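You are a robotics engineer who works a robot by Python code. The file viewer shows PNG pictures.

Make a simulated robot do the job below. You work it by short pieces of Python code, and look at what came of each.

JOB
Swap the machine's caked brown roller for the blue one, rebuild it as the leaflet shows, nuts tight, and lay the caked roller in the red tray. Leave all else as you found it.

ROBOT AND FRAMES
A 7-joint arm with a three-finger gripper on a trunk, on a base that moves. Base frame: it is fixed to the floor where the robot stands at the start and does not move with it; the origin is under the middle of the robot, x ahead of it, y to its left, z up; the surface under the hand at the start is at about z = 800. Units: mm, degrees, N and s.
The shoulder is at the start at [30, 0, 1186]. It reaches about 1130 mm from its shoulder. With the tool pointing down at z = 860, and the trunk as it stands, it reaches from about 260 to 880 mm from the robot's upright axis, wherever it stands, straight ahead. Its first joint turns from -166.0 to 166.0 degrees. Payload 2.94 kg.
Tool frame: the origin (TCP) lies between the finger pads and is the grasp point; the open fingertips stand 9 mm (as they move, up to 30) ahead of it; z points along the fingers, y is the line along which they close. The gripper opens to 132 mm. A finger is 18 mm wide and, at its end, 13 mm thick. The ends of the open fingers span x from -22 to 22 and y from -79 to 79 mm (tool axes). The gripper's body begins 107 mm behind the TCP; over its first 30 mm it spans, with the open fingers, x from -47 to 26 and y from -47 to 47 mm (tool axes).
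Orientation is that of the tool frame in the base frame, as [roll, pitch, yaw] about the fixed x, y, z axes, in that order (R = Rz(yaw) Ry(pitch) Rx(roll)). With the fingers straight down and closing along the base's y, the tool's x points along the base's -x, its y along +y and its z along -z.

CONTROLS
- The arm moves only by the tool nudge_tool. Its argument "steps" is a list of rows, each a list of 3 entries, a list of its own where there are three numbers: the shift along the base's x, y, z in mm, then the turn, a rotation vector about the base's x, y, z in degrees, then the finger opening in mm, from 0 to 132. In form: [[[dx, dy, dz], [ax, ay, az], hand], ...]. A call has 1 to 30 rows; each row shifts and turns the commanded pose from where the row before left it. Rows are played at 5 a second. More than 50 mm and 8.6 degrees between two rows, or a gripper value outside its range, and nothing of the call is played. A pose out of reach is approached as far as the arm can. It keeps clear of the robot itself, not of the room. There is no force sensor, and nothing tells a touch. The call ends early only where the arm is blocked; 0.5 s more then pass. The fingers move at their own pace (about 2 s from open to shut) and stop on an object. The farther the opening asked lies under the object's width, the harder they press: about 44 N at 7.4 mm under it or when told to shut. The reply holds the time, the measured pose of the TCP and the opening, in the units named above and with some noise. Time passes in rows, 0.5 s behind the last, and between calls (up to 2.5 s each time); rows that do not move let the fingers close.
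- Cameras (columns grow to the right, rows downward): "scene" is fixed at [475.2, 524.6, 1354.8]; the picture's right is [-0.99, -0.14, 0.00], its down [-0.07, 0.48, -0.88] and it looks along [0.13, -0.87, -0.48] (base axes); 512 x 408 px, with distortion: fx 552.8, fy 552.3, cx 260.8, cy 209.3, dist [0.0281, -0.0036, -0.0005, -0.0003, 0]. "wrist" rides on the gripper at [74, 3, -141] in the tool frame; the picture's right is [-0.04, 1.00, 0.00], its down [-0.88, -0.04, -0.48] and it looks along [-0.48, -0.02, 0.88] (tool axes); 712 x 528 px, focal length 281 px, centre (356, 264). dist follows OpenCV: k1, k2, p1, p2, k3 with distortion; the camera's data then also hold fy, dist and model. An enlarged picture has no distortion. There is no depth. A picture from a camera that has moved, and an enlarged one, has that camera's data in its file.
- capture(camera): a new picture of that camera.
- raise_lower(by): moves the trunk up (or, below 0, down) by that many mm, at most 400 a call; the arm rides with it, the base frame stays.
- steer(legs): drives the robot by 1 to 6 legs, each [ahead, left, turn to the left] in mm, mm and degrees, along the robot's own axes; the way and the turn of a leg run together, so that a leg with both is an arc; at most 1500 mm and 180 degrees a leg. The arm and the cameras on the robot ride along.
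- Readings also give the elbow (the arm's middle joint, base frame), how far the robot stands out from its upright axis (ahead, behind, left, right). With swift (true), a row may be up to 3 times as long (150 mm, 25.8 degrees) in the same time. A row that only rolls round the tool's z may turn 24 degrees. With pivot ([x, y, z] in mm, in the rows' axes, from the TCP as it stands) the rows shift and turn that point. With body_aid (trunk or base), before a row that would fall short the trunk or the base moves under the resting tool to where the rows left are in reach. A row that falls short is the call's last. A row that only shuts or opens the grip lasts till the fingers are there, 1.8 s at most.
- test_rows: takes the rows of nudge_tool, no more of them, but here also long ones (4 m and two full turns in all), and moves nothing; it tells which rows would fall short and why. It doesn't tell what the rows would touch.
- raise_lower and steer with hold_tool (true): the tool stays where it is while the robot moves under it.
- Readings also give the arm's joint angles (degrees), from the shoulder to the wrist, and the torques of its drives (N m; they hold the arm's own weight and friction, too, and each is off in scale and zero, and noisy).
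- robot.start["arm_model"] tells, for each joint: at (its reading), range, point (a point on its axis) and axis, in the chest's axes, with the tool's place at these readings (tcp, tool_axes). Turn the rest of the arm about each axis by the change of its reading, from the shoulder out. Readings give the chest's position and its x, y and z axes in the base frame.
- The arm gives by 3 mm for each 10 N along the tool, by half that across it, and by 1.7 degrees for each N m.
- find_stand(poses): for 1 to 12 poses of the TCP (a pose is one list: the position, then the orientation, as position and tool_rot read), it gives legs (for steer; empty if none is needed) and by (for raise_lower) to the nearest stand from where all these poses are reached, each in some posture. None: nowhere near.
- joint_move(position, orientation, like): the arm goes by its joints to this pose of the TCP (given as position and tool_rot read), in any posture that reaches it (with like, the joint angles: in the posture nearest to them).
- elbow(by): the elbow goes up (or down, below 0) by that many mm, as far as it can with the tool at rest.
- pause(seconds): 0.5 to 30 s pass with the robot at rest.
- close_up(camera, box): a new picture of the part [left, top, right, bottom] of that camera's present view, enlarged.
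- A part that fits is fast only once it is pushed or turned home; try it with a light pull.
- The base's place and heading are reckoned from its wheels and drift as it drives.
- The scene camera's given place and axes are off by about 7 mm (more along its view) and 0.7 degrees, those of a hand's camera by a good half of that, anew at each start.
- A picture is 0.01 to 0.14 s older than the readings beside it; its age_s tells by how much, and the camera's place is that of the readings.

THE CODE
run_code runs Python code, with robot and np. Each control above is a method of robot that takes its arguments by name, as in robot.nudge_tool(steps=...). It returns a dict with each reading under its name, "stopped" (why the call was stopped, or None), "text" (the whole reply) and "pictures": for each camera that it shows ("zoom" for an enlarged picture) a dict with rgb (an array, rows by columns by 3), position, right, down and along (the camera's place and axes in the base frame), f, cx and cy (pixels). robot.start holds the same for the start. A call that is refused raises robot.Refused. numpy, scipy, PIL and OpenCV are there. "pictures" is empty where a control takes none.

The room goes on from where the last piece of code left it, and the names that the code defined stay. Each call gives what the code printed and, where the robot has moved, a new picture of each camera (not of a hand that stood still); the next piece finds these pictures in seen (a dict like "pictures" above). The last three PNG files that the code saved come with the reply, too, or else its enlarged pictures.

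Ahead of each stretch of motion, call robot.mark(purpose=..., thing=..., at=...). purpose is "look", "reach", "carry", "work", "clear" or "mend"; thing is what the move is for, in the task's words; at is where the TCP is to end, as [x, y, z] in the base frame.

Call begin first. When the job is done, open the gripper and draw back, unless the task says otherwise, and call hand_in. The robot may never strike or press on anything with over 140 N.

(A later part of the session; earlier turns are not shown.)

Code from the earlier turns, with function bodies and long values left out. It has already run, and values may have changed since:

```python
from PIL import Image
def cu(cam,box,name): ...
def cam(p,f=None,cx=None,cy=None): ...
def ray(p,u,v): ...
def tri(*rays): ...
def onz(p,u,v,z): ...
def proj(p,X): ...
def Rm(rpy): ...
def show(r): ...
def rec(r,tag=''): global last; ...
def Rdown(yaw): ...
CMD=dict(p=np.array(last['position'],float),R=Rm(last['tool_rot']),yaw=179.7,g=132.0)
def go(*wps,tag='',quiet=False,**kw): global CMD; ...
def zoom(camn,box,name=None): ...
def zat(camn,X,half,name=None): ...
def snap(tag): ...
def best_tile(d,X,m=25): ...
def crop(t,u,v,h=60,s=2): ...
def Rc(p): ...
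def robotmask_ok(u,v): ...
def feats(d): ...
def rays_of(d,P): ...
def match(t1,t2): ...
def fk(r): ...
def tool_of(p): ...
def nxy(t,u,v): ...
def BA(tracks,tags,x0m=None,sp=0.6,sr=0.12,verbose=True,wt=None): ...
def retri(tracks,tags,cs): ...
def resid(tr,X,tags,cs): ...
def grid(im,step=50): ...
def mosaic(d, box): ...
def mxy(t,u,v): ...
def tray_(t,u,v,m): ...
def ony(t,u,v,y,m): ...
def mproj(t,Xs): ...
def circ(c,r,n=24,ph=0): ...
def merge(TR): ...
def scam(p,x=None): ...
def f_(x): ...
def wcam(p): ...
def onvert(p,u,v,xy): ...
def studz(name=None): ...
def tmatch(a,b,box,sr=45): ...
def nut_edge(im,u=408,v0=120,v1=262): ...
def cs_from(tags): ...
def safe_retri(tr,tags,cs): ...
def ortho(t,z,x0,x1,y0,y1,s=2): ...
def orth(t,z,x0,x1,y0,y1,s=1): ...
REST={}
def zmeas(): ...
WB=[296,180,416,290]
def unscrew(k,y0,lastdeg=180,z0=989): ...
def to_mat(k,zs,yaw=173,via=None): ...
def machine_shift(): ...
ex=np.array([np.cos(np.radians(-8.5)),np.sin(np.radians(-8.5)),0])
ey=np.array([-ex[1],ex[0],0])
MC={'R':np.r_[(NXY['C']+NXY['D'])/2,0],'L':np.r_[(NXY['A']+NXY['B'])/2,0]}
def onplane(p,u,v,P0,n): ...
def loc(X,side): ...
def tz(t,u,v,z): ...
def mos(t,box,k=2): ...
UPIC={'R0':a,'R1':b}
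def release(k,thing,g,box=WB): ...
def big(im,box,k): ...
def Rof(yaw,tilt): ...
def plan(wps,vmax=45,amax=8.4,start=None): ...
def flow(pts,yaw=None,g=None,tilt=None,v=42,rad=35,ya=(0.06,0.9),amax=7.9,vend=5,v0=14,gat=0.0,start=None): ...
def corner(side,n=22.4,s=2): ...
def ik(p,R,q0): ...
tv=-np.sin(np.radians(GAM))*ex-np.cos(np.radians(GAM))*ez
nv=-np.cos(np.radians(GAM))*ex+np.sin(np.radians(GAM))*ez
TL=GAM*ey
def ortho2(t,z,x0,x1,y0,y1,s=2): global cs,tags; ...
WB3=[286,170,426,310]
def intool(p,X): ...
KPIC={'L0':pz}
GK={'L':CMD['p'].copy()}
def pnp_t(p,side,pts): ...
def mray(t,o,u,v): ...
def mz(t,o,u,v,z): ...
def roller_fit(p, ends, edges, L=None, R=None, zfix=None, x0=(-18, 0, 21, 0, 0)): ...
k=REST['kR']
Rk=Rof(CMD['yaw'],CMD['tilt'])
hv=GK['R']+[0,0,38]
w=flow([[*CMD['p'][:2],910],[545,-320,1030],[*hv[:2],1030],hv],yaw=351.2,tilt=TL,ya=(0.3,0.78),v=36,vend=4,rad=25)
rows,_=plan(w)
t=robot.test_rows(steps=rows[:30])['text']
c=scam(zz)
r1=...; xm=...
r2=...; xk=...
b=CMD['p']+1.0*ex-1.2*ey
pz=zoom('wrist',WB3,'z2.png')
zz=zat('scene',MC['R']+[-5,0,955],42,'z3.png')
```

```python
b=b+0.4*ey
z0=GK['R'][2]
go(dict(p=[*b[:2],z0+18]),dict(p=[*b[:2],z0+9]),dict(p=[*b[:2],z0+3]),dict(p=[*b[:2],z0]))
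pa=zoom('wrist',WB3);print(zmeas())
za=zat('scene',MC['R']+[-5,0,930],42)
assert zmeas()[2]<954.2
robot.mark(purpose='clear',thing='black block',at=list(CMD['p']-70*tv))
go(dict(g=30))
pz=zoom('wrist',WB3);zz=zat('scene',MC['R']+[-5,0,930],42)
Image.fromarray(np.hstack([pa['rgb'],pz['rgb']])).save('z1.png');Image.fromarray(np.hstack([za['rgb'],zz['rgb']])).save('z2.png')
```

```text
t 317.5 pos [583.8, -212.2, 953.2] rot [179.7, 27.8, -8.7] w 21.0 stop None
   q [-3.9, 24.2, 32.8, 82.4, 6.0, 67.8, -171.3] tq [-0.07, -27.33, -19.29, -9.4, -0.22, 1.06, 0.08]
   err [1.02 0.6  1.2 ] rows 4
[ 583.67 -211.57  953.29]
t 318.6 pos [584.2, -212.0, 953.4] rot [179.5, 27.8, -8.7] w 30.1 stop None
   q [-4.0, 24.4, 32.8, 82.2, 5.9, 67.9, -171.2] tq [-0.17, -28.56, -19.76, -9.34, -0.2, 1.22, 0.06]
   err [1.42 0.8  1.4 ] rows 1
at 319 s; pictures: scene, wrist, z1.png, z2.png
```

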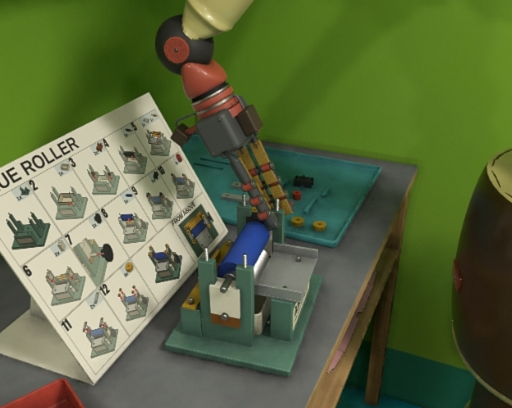

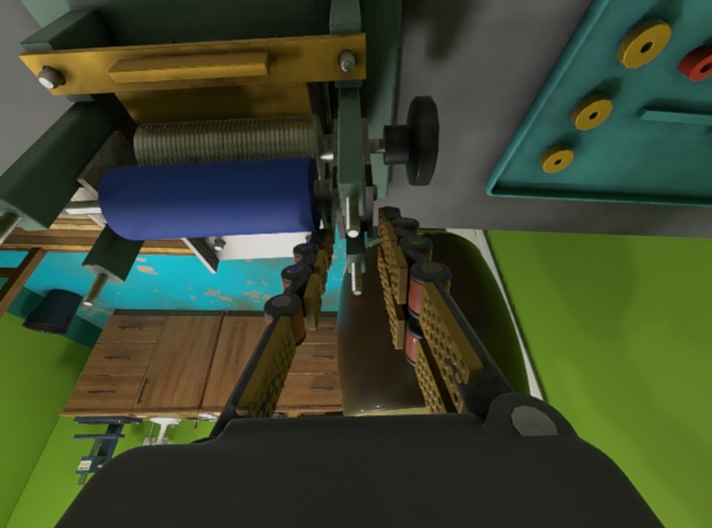

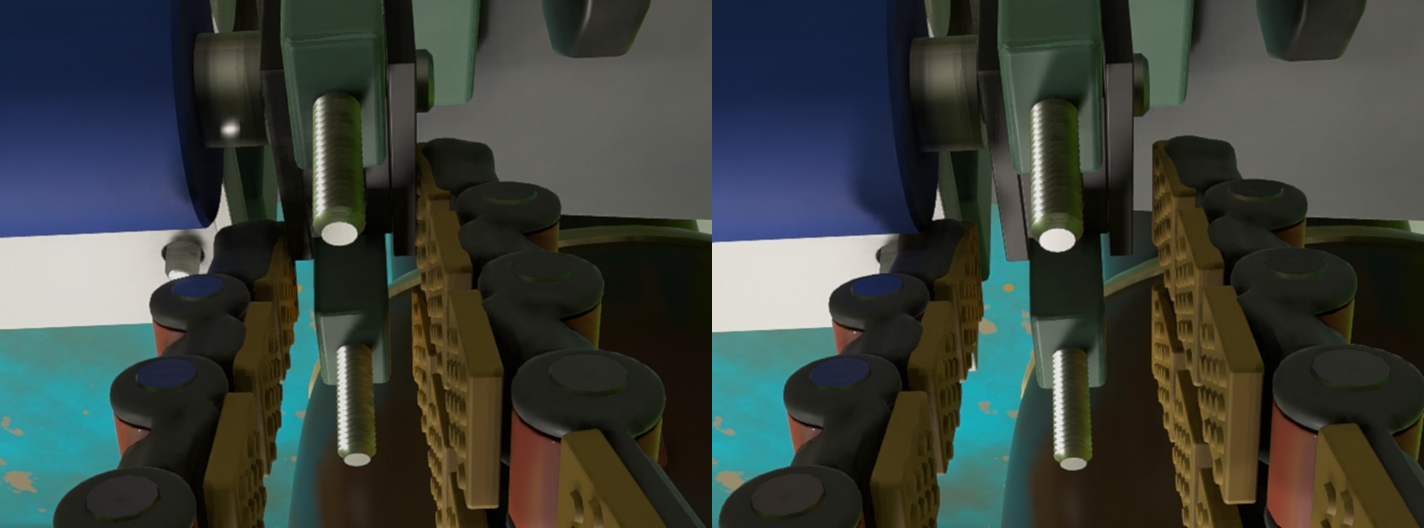

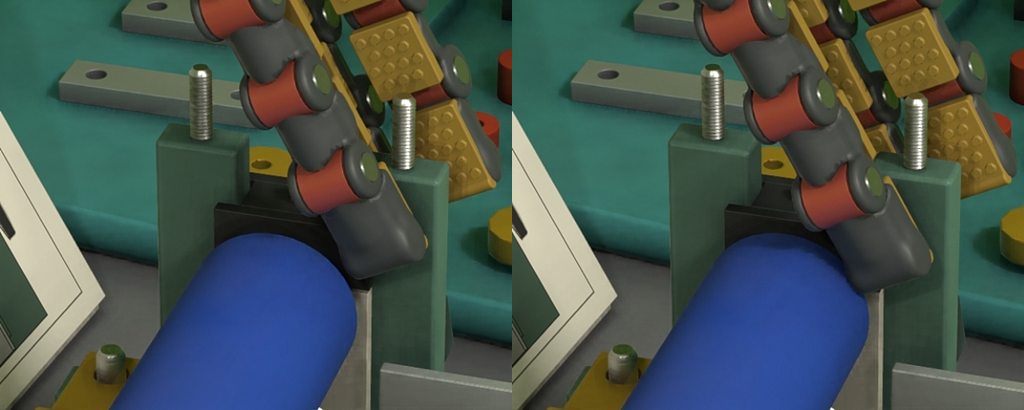

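```python
k=REST['kL'];pk=k['cmd']-[0,0,0.3]
p0=CMD['p'].copy();hov=p0-80*tv+1.5*nv
w=[dict(p=p0-10*tv+1.0*nv),dict(p=p0-40*tv+1.5*nv),dict(p=hov)]
w+=flow([[575,-420,1025],[*pk[:2],920],pk],yaw=171.5,g=31,ya=(0.0,0.85),v0=25,start=dict(CMD,p=hov))
rows,_=plan(w);t=robot.test_rows(steps=rows[:30])['text'];print(len(rows),t);assert 'every row' in t
robot.mark(purpose='reach',thing='black block',at=list(pk))
go(*w)
pz=zoom('wrist',WB3);print(zmeas(),k['meas'])
print(tmatch(k['held']['rgb'],pz['rgb'],(300,300,412,520)),tmatch(k['pic']['rgb'],pz['rgb'],(290,300,425,520)))
Image.fromarray(np.hstack([k['held']['rgb'],pz['rgb']])).save('z1.png')
zz=zat('scene',MC['R']+[0,0,925],42,'z3.png')
```

```text
30 every row is in reach
t 325.7 pos [539.9, -589.6, 842.3] rot [180.0, -28.1, 172.1] w 30.1 stop None
   q [30.7, 39.9, 33.3, 69.5, -11.6, 63.7, -15.2] tq [-1.25, -32.26, -19.71, -8.48, -0.55, 1.23, 0.04]
   err [-1.1  0.4  0.9] rows 30
[ 540.58 -589.78  841.94] [ 541.6  -588.97  840.95]
(array([1.35, 2.22], dtype=float32), 0.8525580167770386) (array([1.63, 2.08], dtype=float32), 0.9064099788665771)
at 326 s; pictures: scene, wrist, z1.png, z3.png
```

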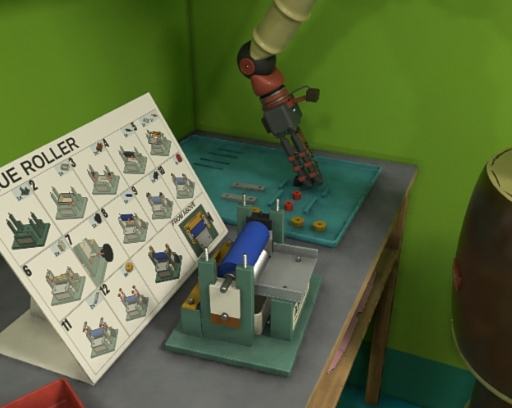

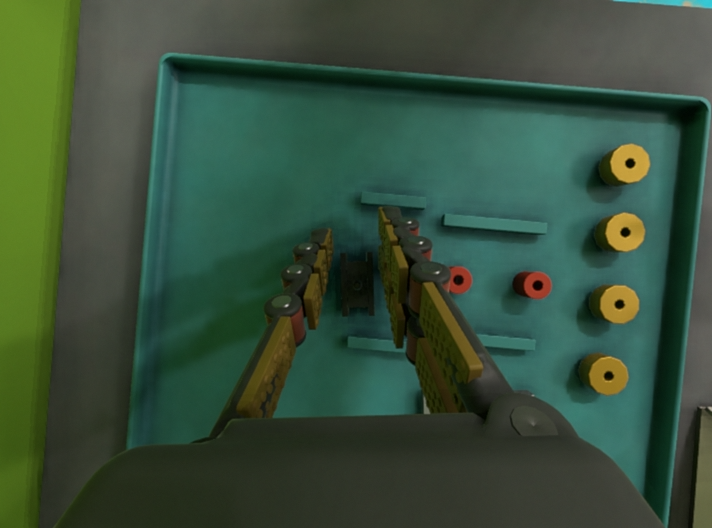

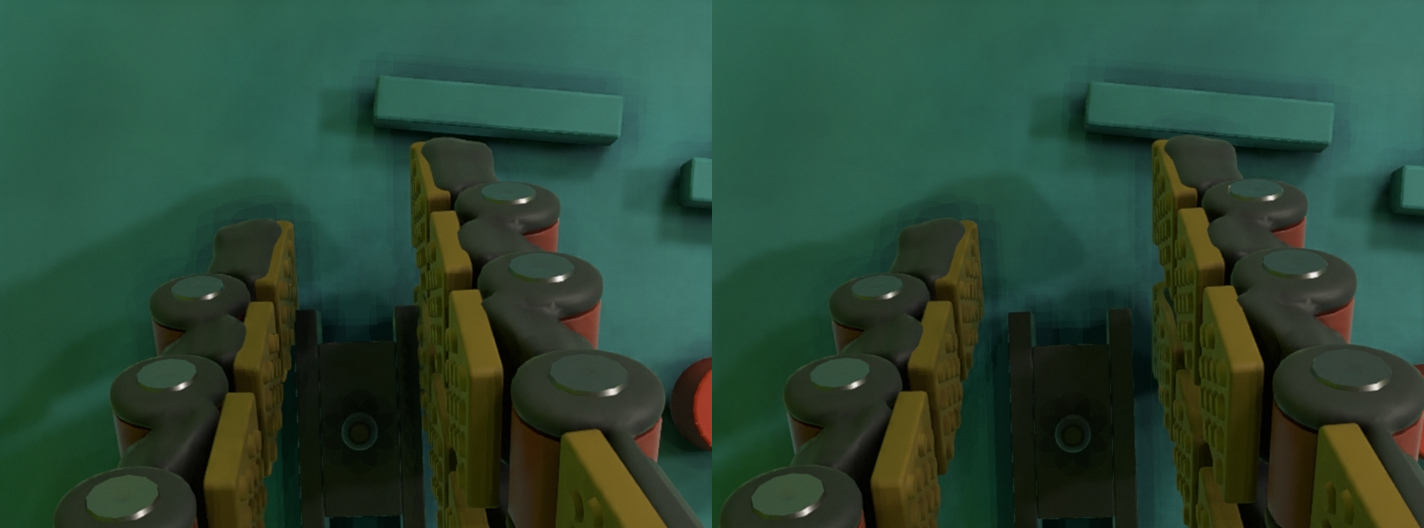

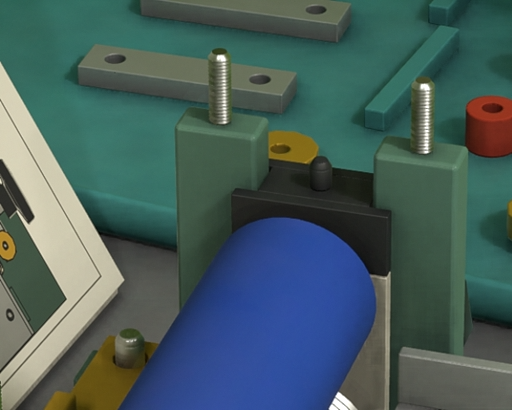

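```python
go(dict(p=CMD['p']+0.5*ex-[0,0,0.7]),dict(g=12))
KPIC['L2']=zoom('wrist',WB3);print(tmatch(k['held']['rgb'],KPIC['L2']['rgb'],(300,300,412,520)))
assert 20<last['gripper_width']<22.5
hv=GK['L']+[0,0,38]+0.6*ex
robot.mark(purpose='carry',thing='black block',at=list(GK['L']))
w=flow([[*CMD['p'][:2],910],[575,-330,1032],[*hv[:2],1032],hv],v=38,vend=4,rad=25)
go(*w)
pz=zoom('wrist',WB3);print(zmeas());KPIC['L3']=pz
Image.fromarray(big(pz['rgb'],(270,190,450,528),3)).save('z2.png')
p2=zoom('wrist',[306,225,406,355],'z1.png')
zz=zat('scene',MC['L']+[-5,0,955],42);Image.fromarray(big(zz['rgb'],(110,80,470,300),3)).save('z3.png')
```

```text
t 327.0 pos [542.2, -589.3, 841.8] rot [179.9, -28.2, 172.1] w 21.1 stop None
   q [30.7, 40.1, 33.3, 69.3, -11.5, 63.8, -15.3] tq [-0.6, -32.85, -19.77, -8.33, -0.44, 1.12, 0.02]
   err [0.71 0.77 1.1 ] rows 2
(array([ 0.  , -0.28], dtype=float32), 0.967077374458313)
t 332.1 pos [608.6, -52.7, 991.2] rot [180.0, -28.1, 172.0] w 21.1 stop None
   q [-17.6, 28.9, 28.3, 74.1, 12.3, 74.5, 19.4] tq [0.41, -31.42, -21.05, -10.55, 0.06, 1.19, 0.07]
   err [0.87 2.23 2.53] rows 20
[608.83 -52.81 990.64]
at 332 s; pictures: scene, wrist, z2.png, z1.png, z3.png
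```

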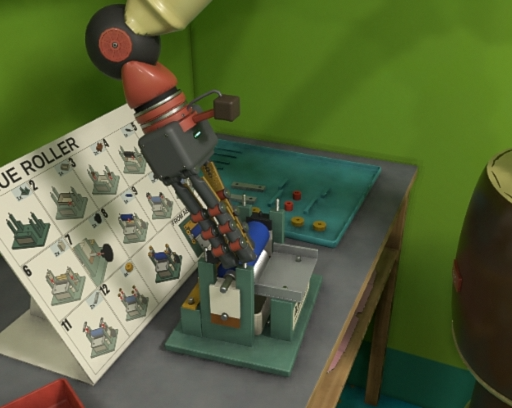

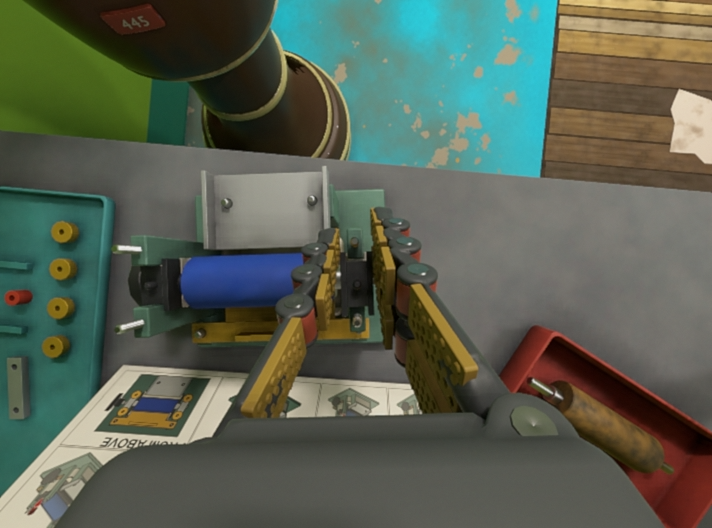

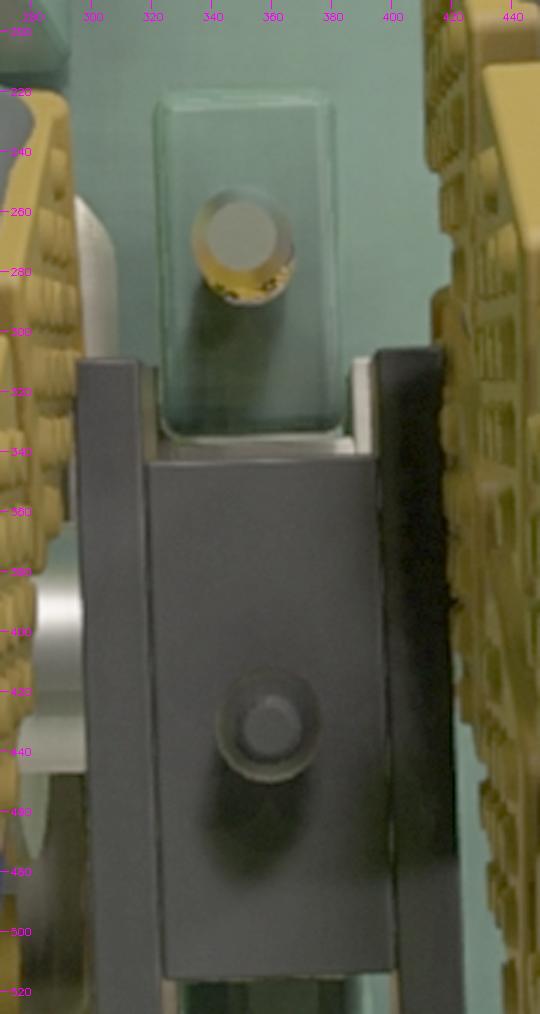

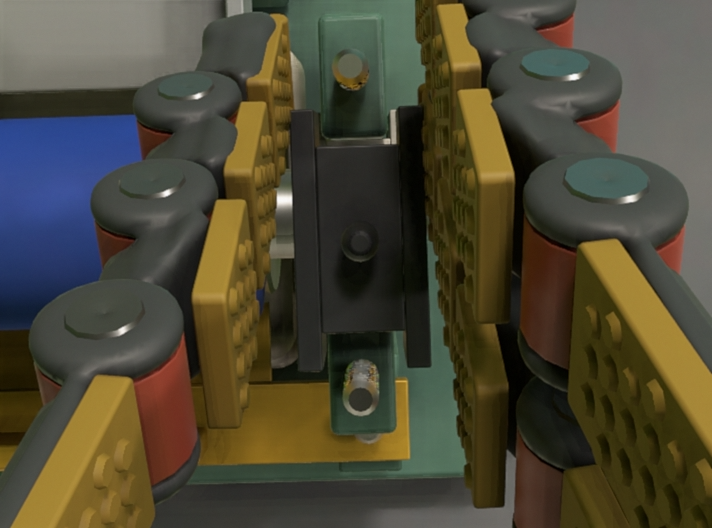

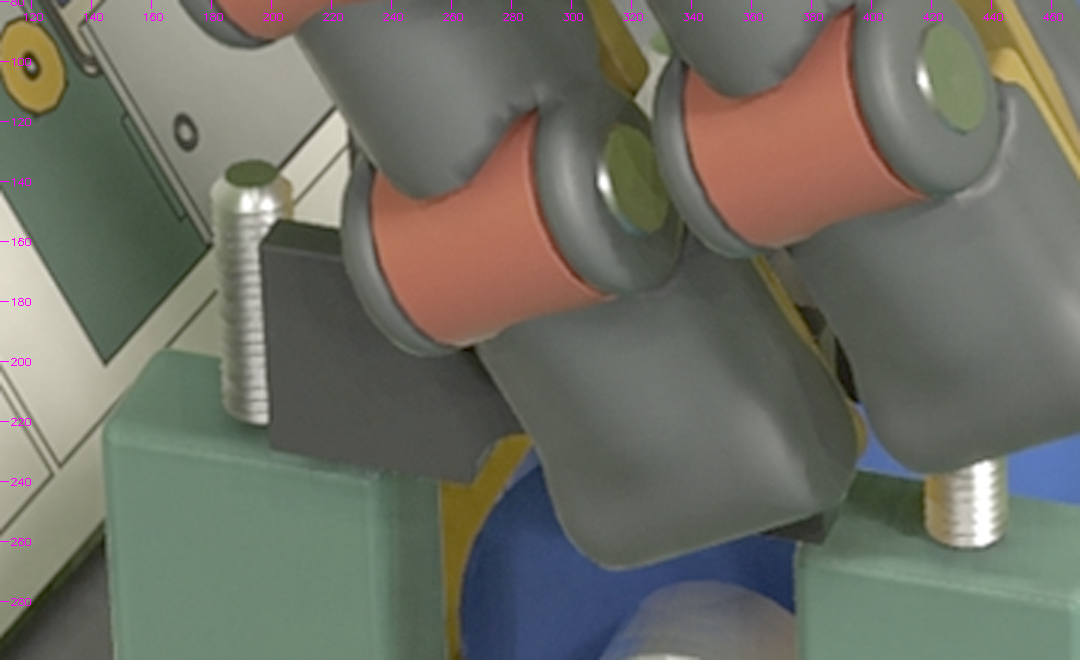

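```python
w=wcam(p2);zb=tool_of(p2)[0][2]-22.7
st=[loc(onz(w,*uv,964.4),'L') for uv in((349,66),(360,401))];bl=[loc(onz(w,*uv,zb),'L') for uv in((292,112),(421,106),(299,372),(431,367))]
print(np.array(st),np.array(bl));off=np.mean(bl,0)-np.mean(st,0);print(off,'pin',loc(onz(w,358,242,zb+9),'L'))
print('yaw',np.degrees(np.arctan2(*(st[1]-st[0])[1::-1])),np.degrees(np.arctan2(*((bl[2]+bl[3])-(bl[0]+bl[1]))[1::-1])))
c=scam(zz)
print([loc(onplane(c,*uv,MC['L']+ey*11.3,ey),'L') for uv in((196,161),(199.5,228),(383.5,260.5))],[loc(onplane(c,*uv,MC['L'],ey),'L') for uv in((193,137.5),(432,257))])
```

```text
[[-28.     0.06 964.4 ]
 [ 26.74   0.1  964.4 ]] [[-20.71  -9.26 967.38]
 [-21.    11.46 967.38]
 [ 21.13  -9.5  967.38]
 [ 20.94  11.73 967.38]]
[0.72 1.02 2.98] pin [ -0.24   0.81 976.38]
yaw 0.037502692072614134 0.0276167234692182
[array([ 23.04,  11.3 , 965.76]), array([ 23.11,  11.3 , 948.43]), array([-19.05,  11.3 , 948.46])] [array([ 28.38,  -0.  , 963.75]), array([-26.13,   0.  , 943.27])]
at 332 s; pictures: none, as the robot has not moved
```

```python
b=CMD['p']-0.7*ex-0.8*ey
go(dict(p=b+[0,0,-1]),dict(p=b+[0,0,-3]),dict(p=b+[0,0,-6]),dict(p=b+[0,0,-11]))
pz=zoom('wrist',WB3);zm=zmeas();d_,q_=tmatch(KPIC['L3']['rgb'],pz['rgb'],(300,345,420,510));print(zm,d_,q_)
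z_=zat('scene',MC['L']+[-5,0,955],42,'z3.png')
assert np.abs(d_).max()<1.5 and zm[2]<981.2
z0=GK['L'][2]-0.5
go(dict(p=[*b[:2],z0+18]),dict(p=[*b[:2],z0+9]),dict(p=[*b[:2],z0+3]),dict(p=[*b[:2],z0]))
pa=zoom('wrist',WB3);zm=zmeas();print(zm,tmatch(KPIC['L3']['rgb'],pa['rgb'],(300,345,420,510)))
za=zat('scene',MC['L']+[-5,0,930],42)
assert zm[2]<953.3
robot.mark(purpose='clear',thing='black block',at=list(CMD['p']-70*tv))
go(dict(g=30))
pz=zoom('wrist',WB3);zz=zat('scene',MC['L']+[-5,0,930],42)
Image.fromarray(np.hstack([pa['rgb'],pz['rgb']])).save('z1.png');Image.fromarray(np.hstack([za['rgb'],zz['rgb']])).save('z2.png')
```

```text
t 333.3 pos [607.8, -53.9, 979.0] rot [180.0, -28.2, 172.0] w 21.1 stop None
   q [-17.4, 29.6, 28.7, 73.9, 12.3, 73.6, 19.1] tq [0.12, -31.53, -21.67, -11.1, -0.11, 0.91, 0.01]
   err [0.88 1.72 1.33] rows 4
[608.15 -54.44 978.69] [-0.03  0.06] 0.9908411502838135
t 334.5 pos [606.8, -54.5, 952.6] rot [180.0, -28.2, 172.0] w 21.1 stop None
   q [-17.5, 31.4, 29.7, 73.5, 12.5, 71.3, 18.6] tq [0.04, -30.61, -19.59, -9.35, -0.22, 0.72, 0.01]
   err [-0.12  1.12  2.43] rows 4
[607.02 -54.94 952.39] (array([-45.  ,  -5.17]), 0.49073919653892517)
t 335.4 pos [606.6, -53.8, 950.6] rot [-179.9, -28.3, 171.8] w 30.3 stop None
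   q [-17.5, 31.5, 29.6, 73.4, 12.5, 71.4, 18.7] tq [1.15, -31.05, -20.79, -10.66, -0.3, 0.65, 0.02]
   err [-0.32  1.82  0.43] rows 1
at 335 s; pictures: scene, wrist, z3.png, z1.png, z2.png
```

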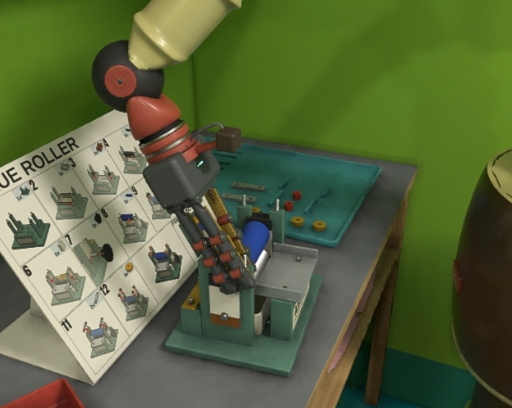

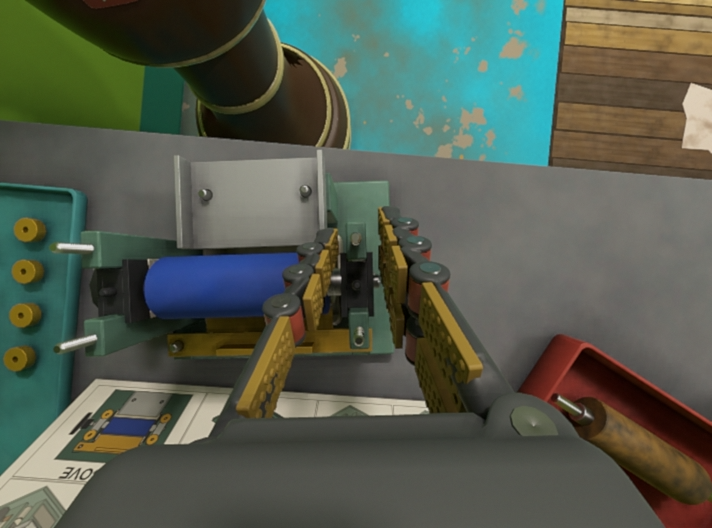

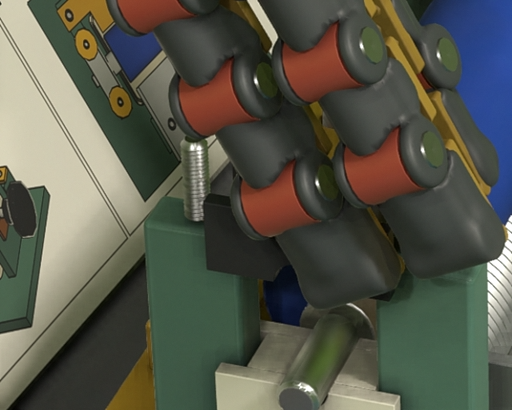

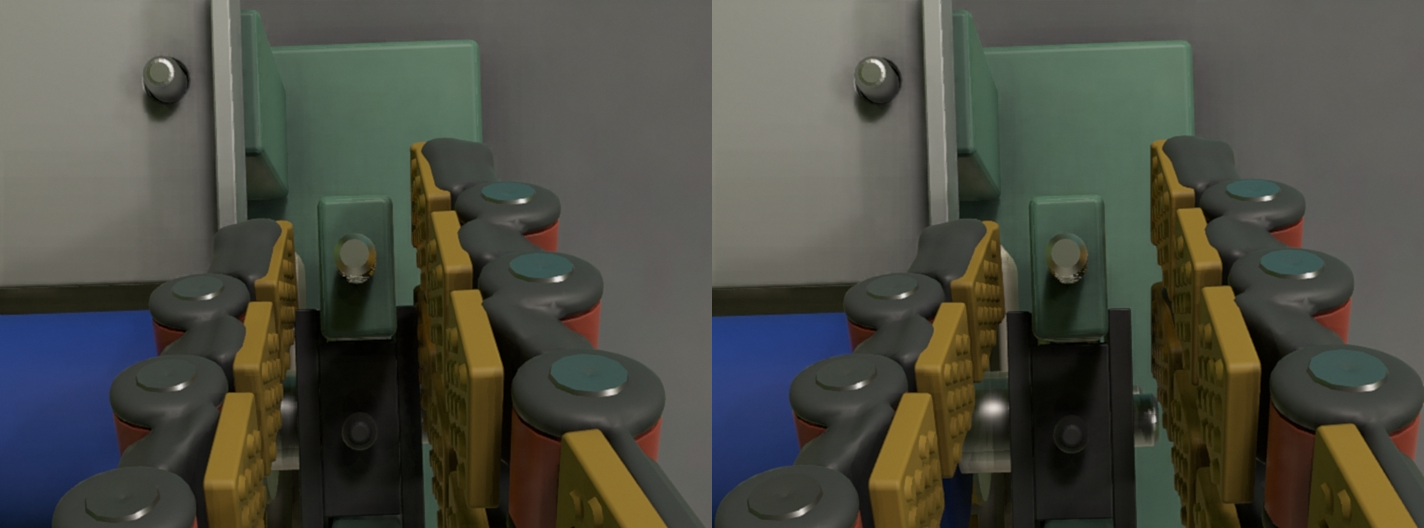

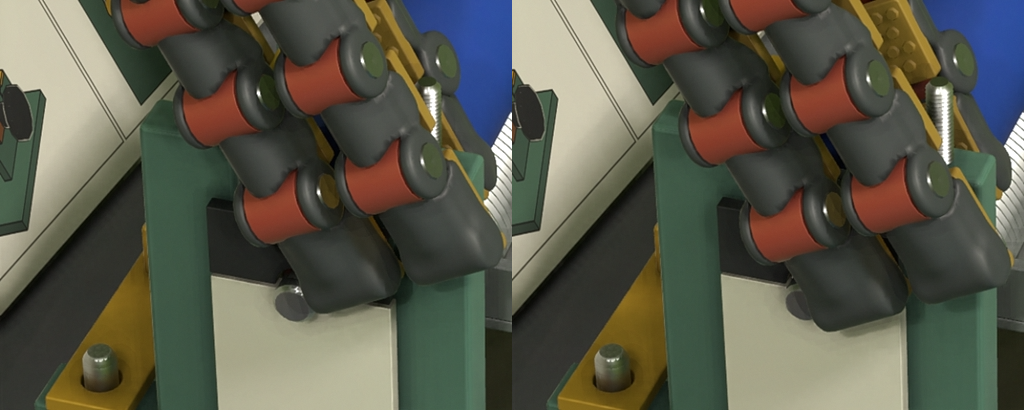

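```python
k=REST['uL'];pk=k['cmd']-[0,0,0.5]
p0=CMD['p'].copy();hov=p0-80*tv+1.5*nv
w=[dict(p=p0-10*tv+1.0*nv),dict(p=p0-40*tv+1.5*nv),dict(p=hov)]
w+=flow([[610,-320,1025],[*pk[:2],915],pk],yaw=171.2,tilt=[0,0,0],ya=(0.0,0.7),v0=25,start=dict(CMD,p=hov))
robot.mark(purpose='reach',thing='red buffer',at=list(pk))
go(*w)
def red_c(p):
    """centre of the buffer's hole rim by matching the removal picture"""
    return tmatch(UPIC['L1']['rgb'],p['rgb'],(312,215,405,362))
pz=zoom('wrist',WB);print(zmeas(),k['meas'],tmatch(k['held']['rgb'],pz['rgb'],(305,205,405,370)))
Image.fromarray(np.hstack([k['held']['rgb'],pz['rgb']])).save('z1.png')
zz=zat('scene',MC['L']+[0,-10,925],42,'z3.png')
```

```text
t 340.0 pos [578.6, -474.0, 840.0] rot [179.9, -0.1, 171.4] w 30.3 stop None
   q [23.1, 19.3, 44.5, 89.4, 0.3, 26.6, -15.0] tq [-0.11, -26.01, -17.92, -7.52, -0.32, 0.11, 0.01]
   err [0.6 2.  0. ] rows 18
[ 578.84 -474.44  840.28] [ 578.46 -474.92  840.81] (array([-4.22, -1.76], dtype=float32), 0.6644156575202942)
at 340 s; pictures: scene, wrist, z1.png, z3.png
```

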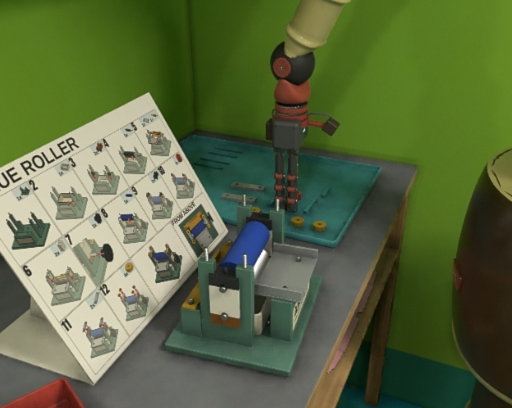

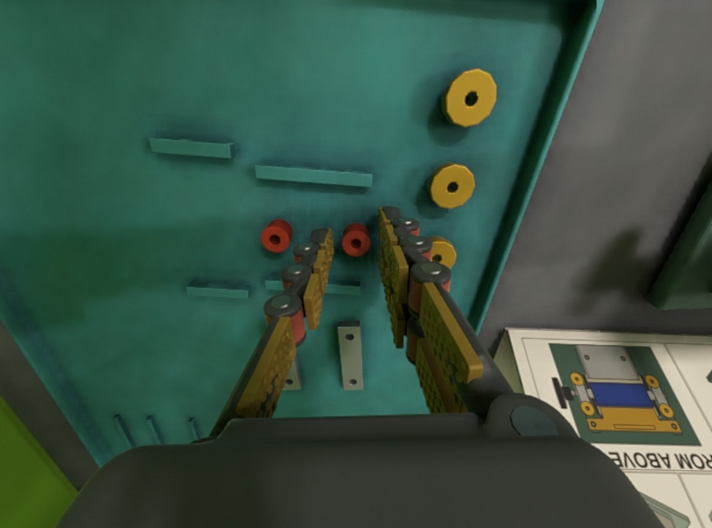

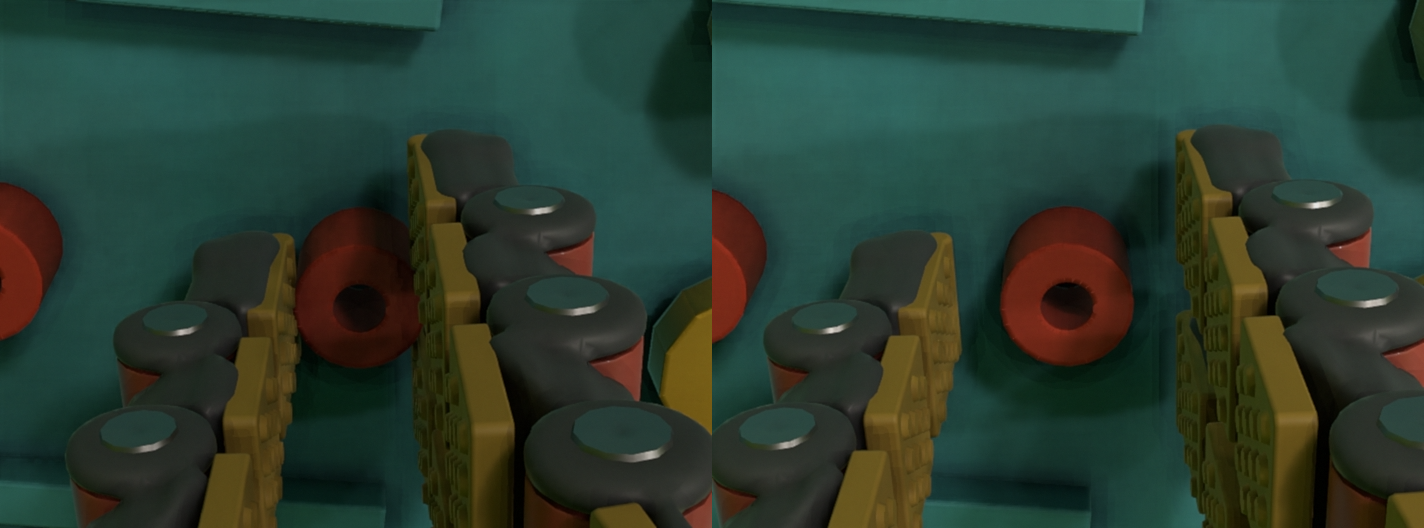

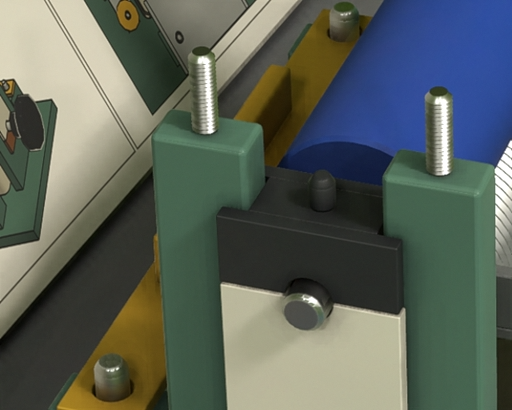

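```python
CMD['p']=CMD['p']+[0.8,1.3,0.5]
go(dict(g=11))
pa=zoom('wrist',WB);print(tmatch(UPIC['L1']['rgb'],pa['rgb'],(315,250,405,362)))
assert 15<last['gripper_width']<17.5
tu=np.array([622.6,-55.9,968.4])
robot.mark(purpose='carry',thing='red buffer',at=list(tu))
go(*flow([[*CMD['p'][:2],910],[595,-320,1030],[*tu[:2],1035],[*tu[:2],1010]],vend=4,rad=30))
pz=zoom('wrist',WB);print(zmeas())
Image.fromarray(np.hstack([big(UPIC['L1']['rgb'],(270,20,450,430),2),big(pz['rgb'],(270,20,450,430),2)])).save('z1.png')
```

```text
t 341.4 pos [579.2, -475.6, 839.5] rot [179.8, -0.2, 171.4] w 16.1 stop None
   q [23.0, 19.5, 44.5, 89.3, 0.4, 26.8, -15.0] tq [-0.5, -26.42, -18.49, -7.96, -0.2, 0.0, 0.03]
   err [ 0.4 -0.9 -1. ] rows 1
(array([0.77, 3.08], dtype=float32), 0.6441296935081482)
t 345.7 pos [623.0, -56.5, 1009.3] rot [179.9, -0.2, 171.4] w 16.1 stop None
   q [-22.3, 11.2, 33.9, 88.6, 0.3, 46.1, 30.5] tq [0.23, -24.88, -20.31, -11.1, -0.29, 0.2, 0.15]
   err [ 0.4 -0.6 -0.7] rows 16
[ 622.92  -56.91 1009.88]
at 346 s; pictures: scene, wrist, z1.png
```

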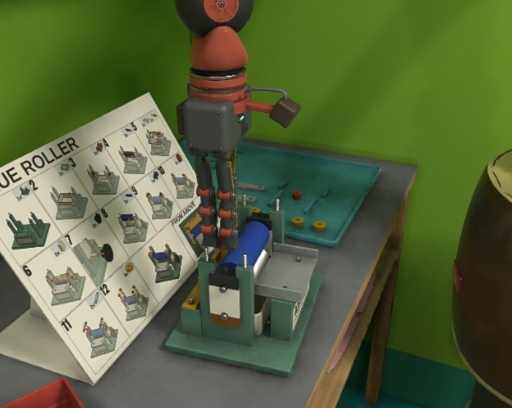

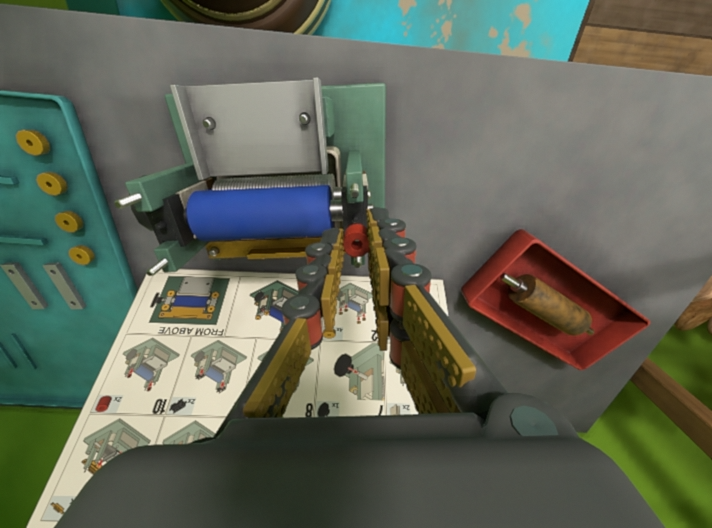

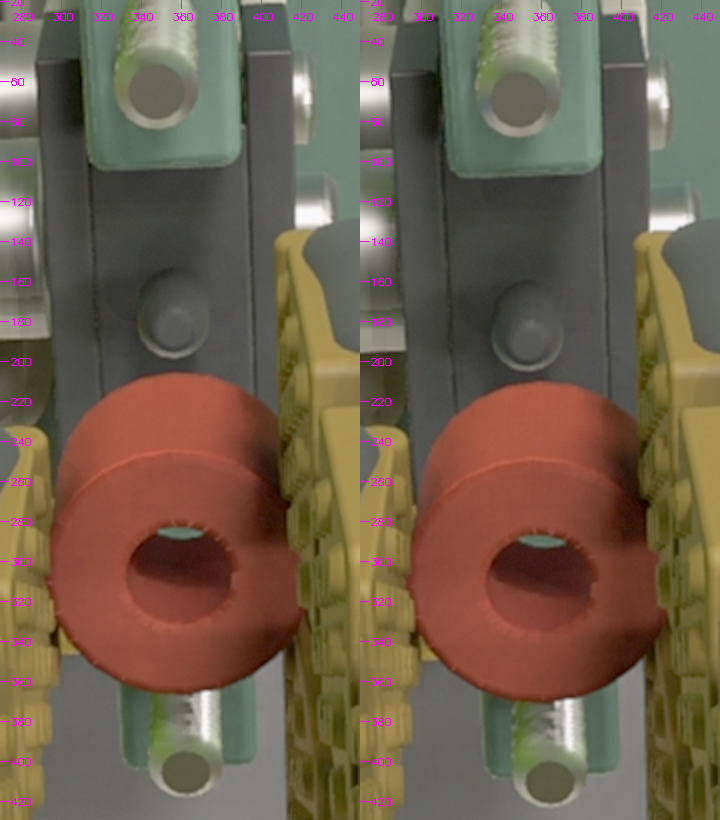

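```python
def tdir(p,v): return tool_of(p)[1]@np.array(v)
print('ref',tz(UPIC['L1'],356,183,1012.2-938),tz(UPIC['L1'],360,306.5,24.4))
a,b_=tz(pz,354,190,1009.7-938),tz(pz,360,310.5,23.2);print(a,b_)
d=tdir(pz,a-b_);d[2]=0;print(d)
t_=CMD['p']+d;zs=929+38.0
go(dict(p=[*t_[:2],992]),dict(p=[*t_[:2],980]),dict(p=[*t_[:2],974]),dict(p=[*t_[:2],970]),dict(p=[*t_[:2],zs]))
pa=zoom('wrist',WB);zm=zmeas();print(zm,tmatch(pz['rgb'],pa['rgb'],(315,250,405,362)))
assert zm[2]<969
robot.mark(purpose='clear',thing='red buffer',at=[*t_[:2],1020])
go(dict(g=30))
pb=zoom('wrist',WB)
Image.fromarray(np.hstack([pa['rgb'],pb['rgb']])).save('z1.png')
```

```text
ref [ 0.15  0.57 74.2 ] [ 0.24  1.   24.4 ]
[-0.17  0.22 71.7 ] [ 0.2  1.  23.2]
[ 0.11 -0.73  0.  ]
t 346.8 pos [623.0, -58.1, 969.6] rot [179.9, -0.2, 171.4] w 16.1 stop None
   q [-22.2, 13.9, 35.9, 88.2, 0.3, 41.9, 30.3] tq [-0.3, -24.05, -19.42, -10.19, -0.56, -0.06, 0.07]
   err [ 0.29 -1.47  2.6 ] rows 5
[623.28 -58.24 968.61] (array([2.66, 0.48], dtype=float32), 0.7913452386856079)
t 347.8 pos [621.3, -57.2, 968.3] rot [180.0, -0.2, 171.4] w 30.0 stop None
   q [-22.3, 14.0, 35.9, 88.2, 0.2, 41.8, 30.6] tq [-0.64, -25.0, -20.44, -10.58, -0.29, -0.03, 0.01]
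   err [-1.41 -0.57  1.3 ] rows 1
at 348 s; pictures: scene, wrist, z1.png
```

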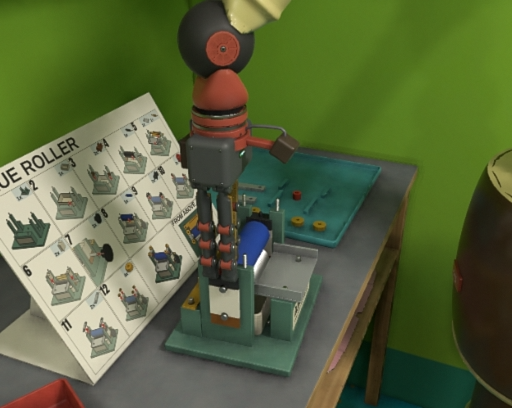

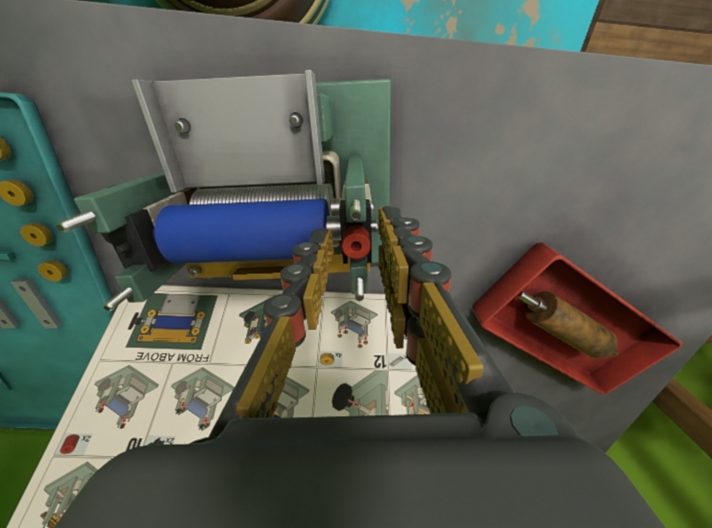

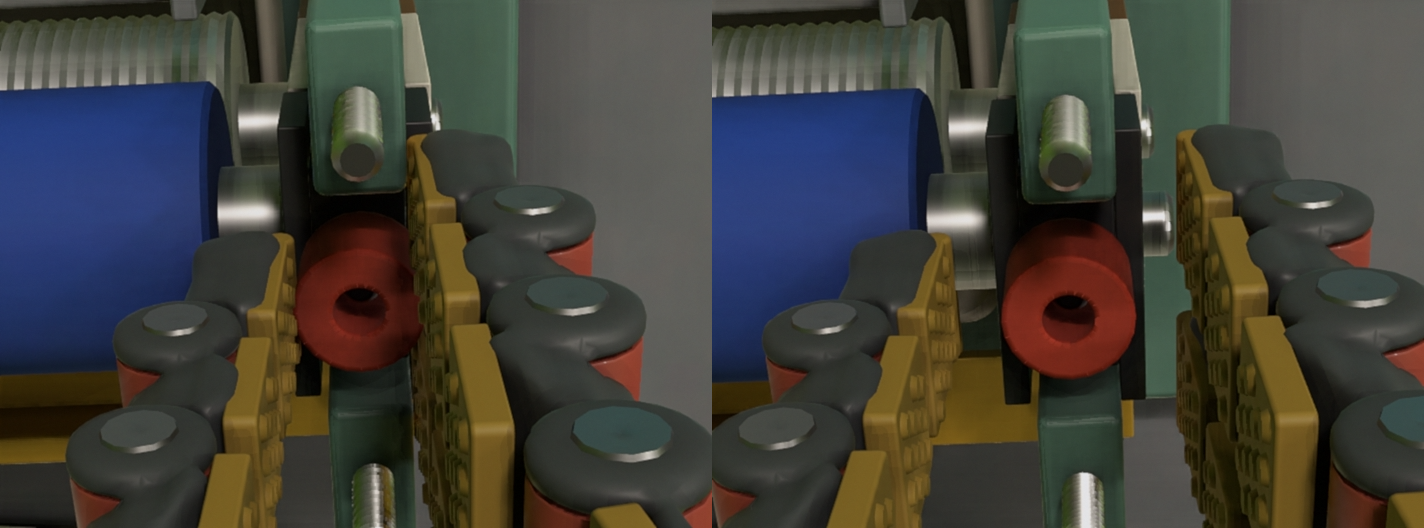

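```python
k=REST['uR'];pk=np.array([566.3,-525.9,841.0])
robot.mark(purpose='reach',thing='red buffer',at=list(pk))
go(*flow([[*CMD['p'][:2],1025],[595,-330,1020],[*pk[:2],910],pk]))
pz=zoom('wrist',WB);dd,q_=tmatch(k['pic']['rgb'],pz['rgb'],(288,195,430,370));print(zmeas(),k['meas'],dd,q_)
zz=zat('scene',MC['L']+[0,-10,935],42,'z3.png')
assert q_>0.85 and np.abs(dd).max()<14
go(dict(g=11))
pa=zoom('wrist',WB)
assert 15<last['gripper_width']<17.5
tu=np.array([599.2,-214.6,968.4])
robot.mark(purpose='carry',thing='red buffer',at=list(tu))
go(*flow([[*CMD['p'][:2],910],[585,-330,1025],[*tu[:2],1035],[*tu[:2],1010]],vend=4,rad=30))
pz=zoom('wrist',WB);print(zmeas())
Image.fromarray(np.hstack([big(UPIC['R1']['rgb'],(270,20,450,430),2),big(pz['rgb'],(270,20,450,430),2)])).save('z1.png')
```

```text
t 352.6 pos [566.1, -527.3, 841.2] rot [179.9, -0.3, 171.3] w 30.0 stop None
   q [28.7, 21.3, 42.9, 88.3, 0.1, 27.6, -20.3] tq [-0.23, -25.67, -18.37, -7.98, -0.31, 0.15, 0.06]
   err [-0.2 -1.4  0.2] rows 18
[ 566.54 -526.77  840.62] [ 566.64 -525.97  841.93] [2.6  0.15] 0.9868713617324829
t 353.6 pos [565.8, -527.2, 841.3] rot [179.9, -0.4, 171.3] w 16.2 stop None
   q [28.7, 21.3, 42.8, 88.3, 0.1, 27.8, -20.4] tq [0.12, -26.0, -18.82, -8.4, -0.24, 0.16, -0.01]
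   err [-0.5 -1.3  0.3] rows 1
t 357.5 pos [598.3, -216.0, 1010.5] rot [-180.0, -0.1, 171.4] w 16.2 stop None
   q [-6.4, 3.8, 35.9, 98.1, 0.2, 42.3, 14.6] tq [-0.49, -21.46, -18.4, -10.31, -0.27, 0.03, 0.03]
   err [-0.9 -1.4  0.5] rows 13
[ 598.93 -214.84 1010.03]
at 358 s; pictures: scene, wrist, z3.png, z1.png
```

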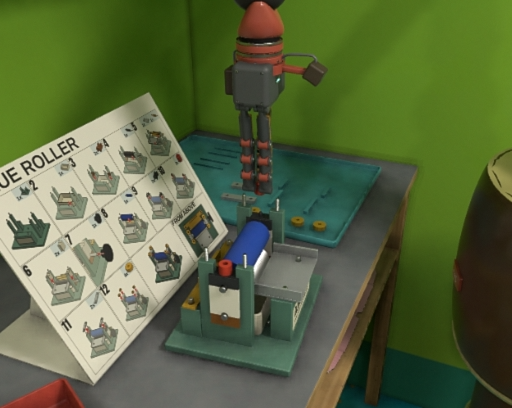

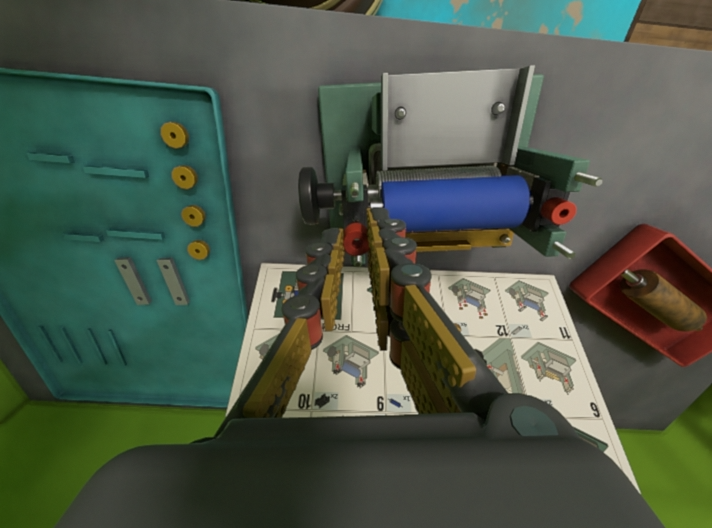

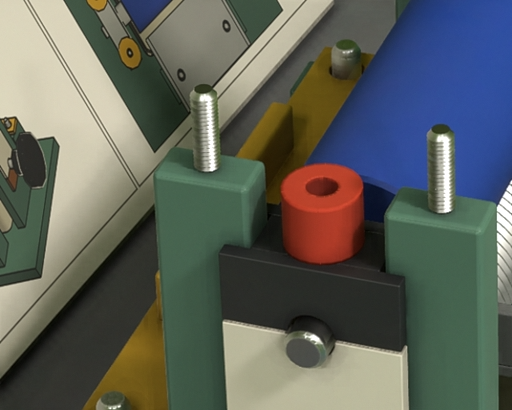

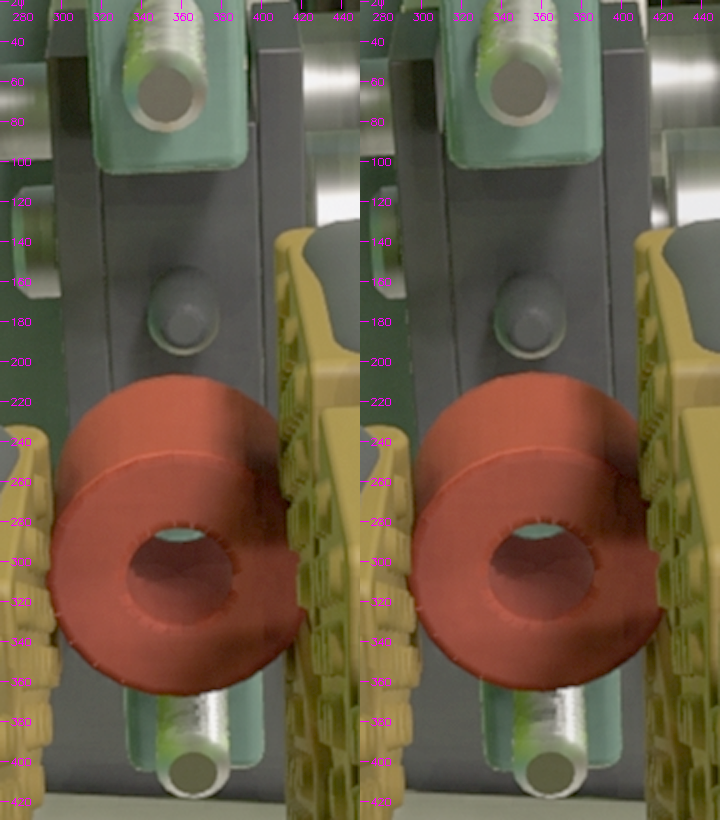

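```python
a,b_=tz(pz,355,184,1010-938),tz(pz,359,305,24.3);print(a,b_)
d=tdir(pz,a-b_);d[2]=0;print(d)
t_=CMD['p']+0.8*d;zs=968.0
go(dict(p=[*t_[:2],992]),dict(p=[*t_[:2],981]),dict(p=[*t_[:2],975]),dict(p=[*t_[:2],971]),dict(p=[*t_[:2],zs]))
pa=zoom('wrist',WB);zm=zmeas();print(zm,tmatch(pz['rgb'],pa['rgb'],(315,250,405,362)))
assert zm[2]<970
robot.mark(purpose='clear',thing='red buffer',at=[*t_[:2],1020])
go(dict(g=30))
pb=zoom('wrist',WB)
Image.fromarray(np.hstack([pa['rgb'],pb['rgb']])).save('z1.png')
```

```text
[ 0.76  0.42 72.  ] [ 0.52  0.88 24.3 ]
[-0.51 -0.29  0.  ]
t 358.7 pos [598.5, -217.5, 970.6] rot [-180.0, -0.2, 171.4] w 16.2 stop None
   q [-6.3, 6.2, 37.8, 97.7, 0.2, 38.2, 14.6] tq [0.47, -20.19, -18.19, -10.07, -0.29, -0.04, 0.05]
   err [-0.3  -2.67  2.6 ] rows 5
[ 598.77 -216.34  969.65] (array([1.43, 0.01], dtype=float32), 0.8774340152740479)
t 359.6 pos [599.5, -215.1, 969.4] rot [-180.0, -0.2, 171.4] w 29.9 stop None
   q [-6.3, 6.2, 37.9, 97.8, 0.2, 38.1, 14.5] tq [-0.75, -22.3, -19.09, -9.05, -0.39, 0.15, 0.08]
   err [ 0.7  -0.27  1.4 ] rows 1
at 360 s; pictures: scene, wrist, z1.png
```

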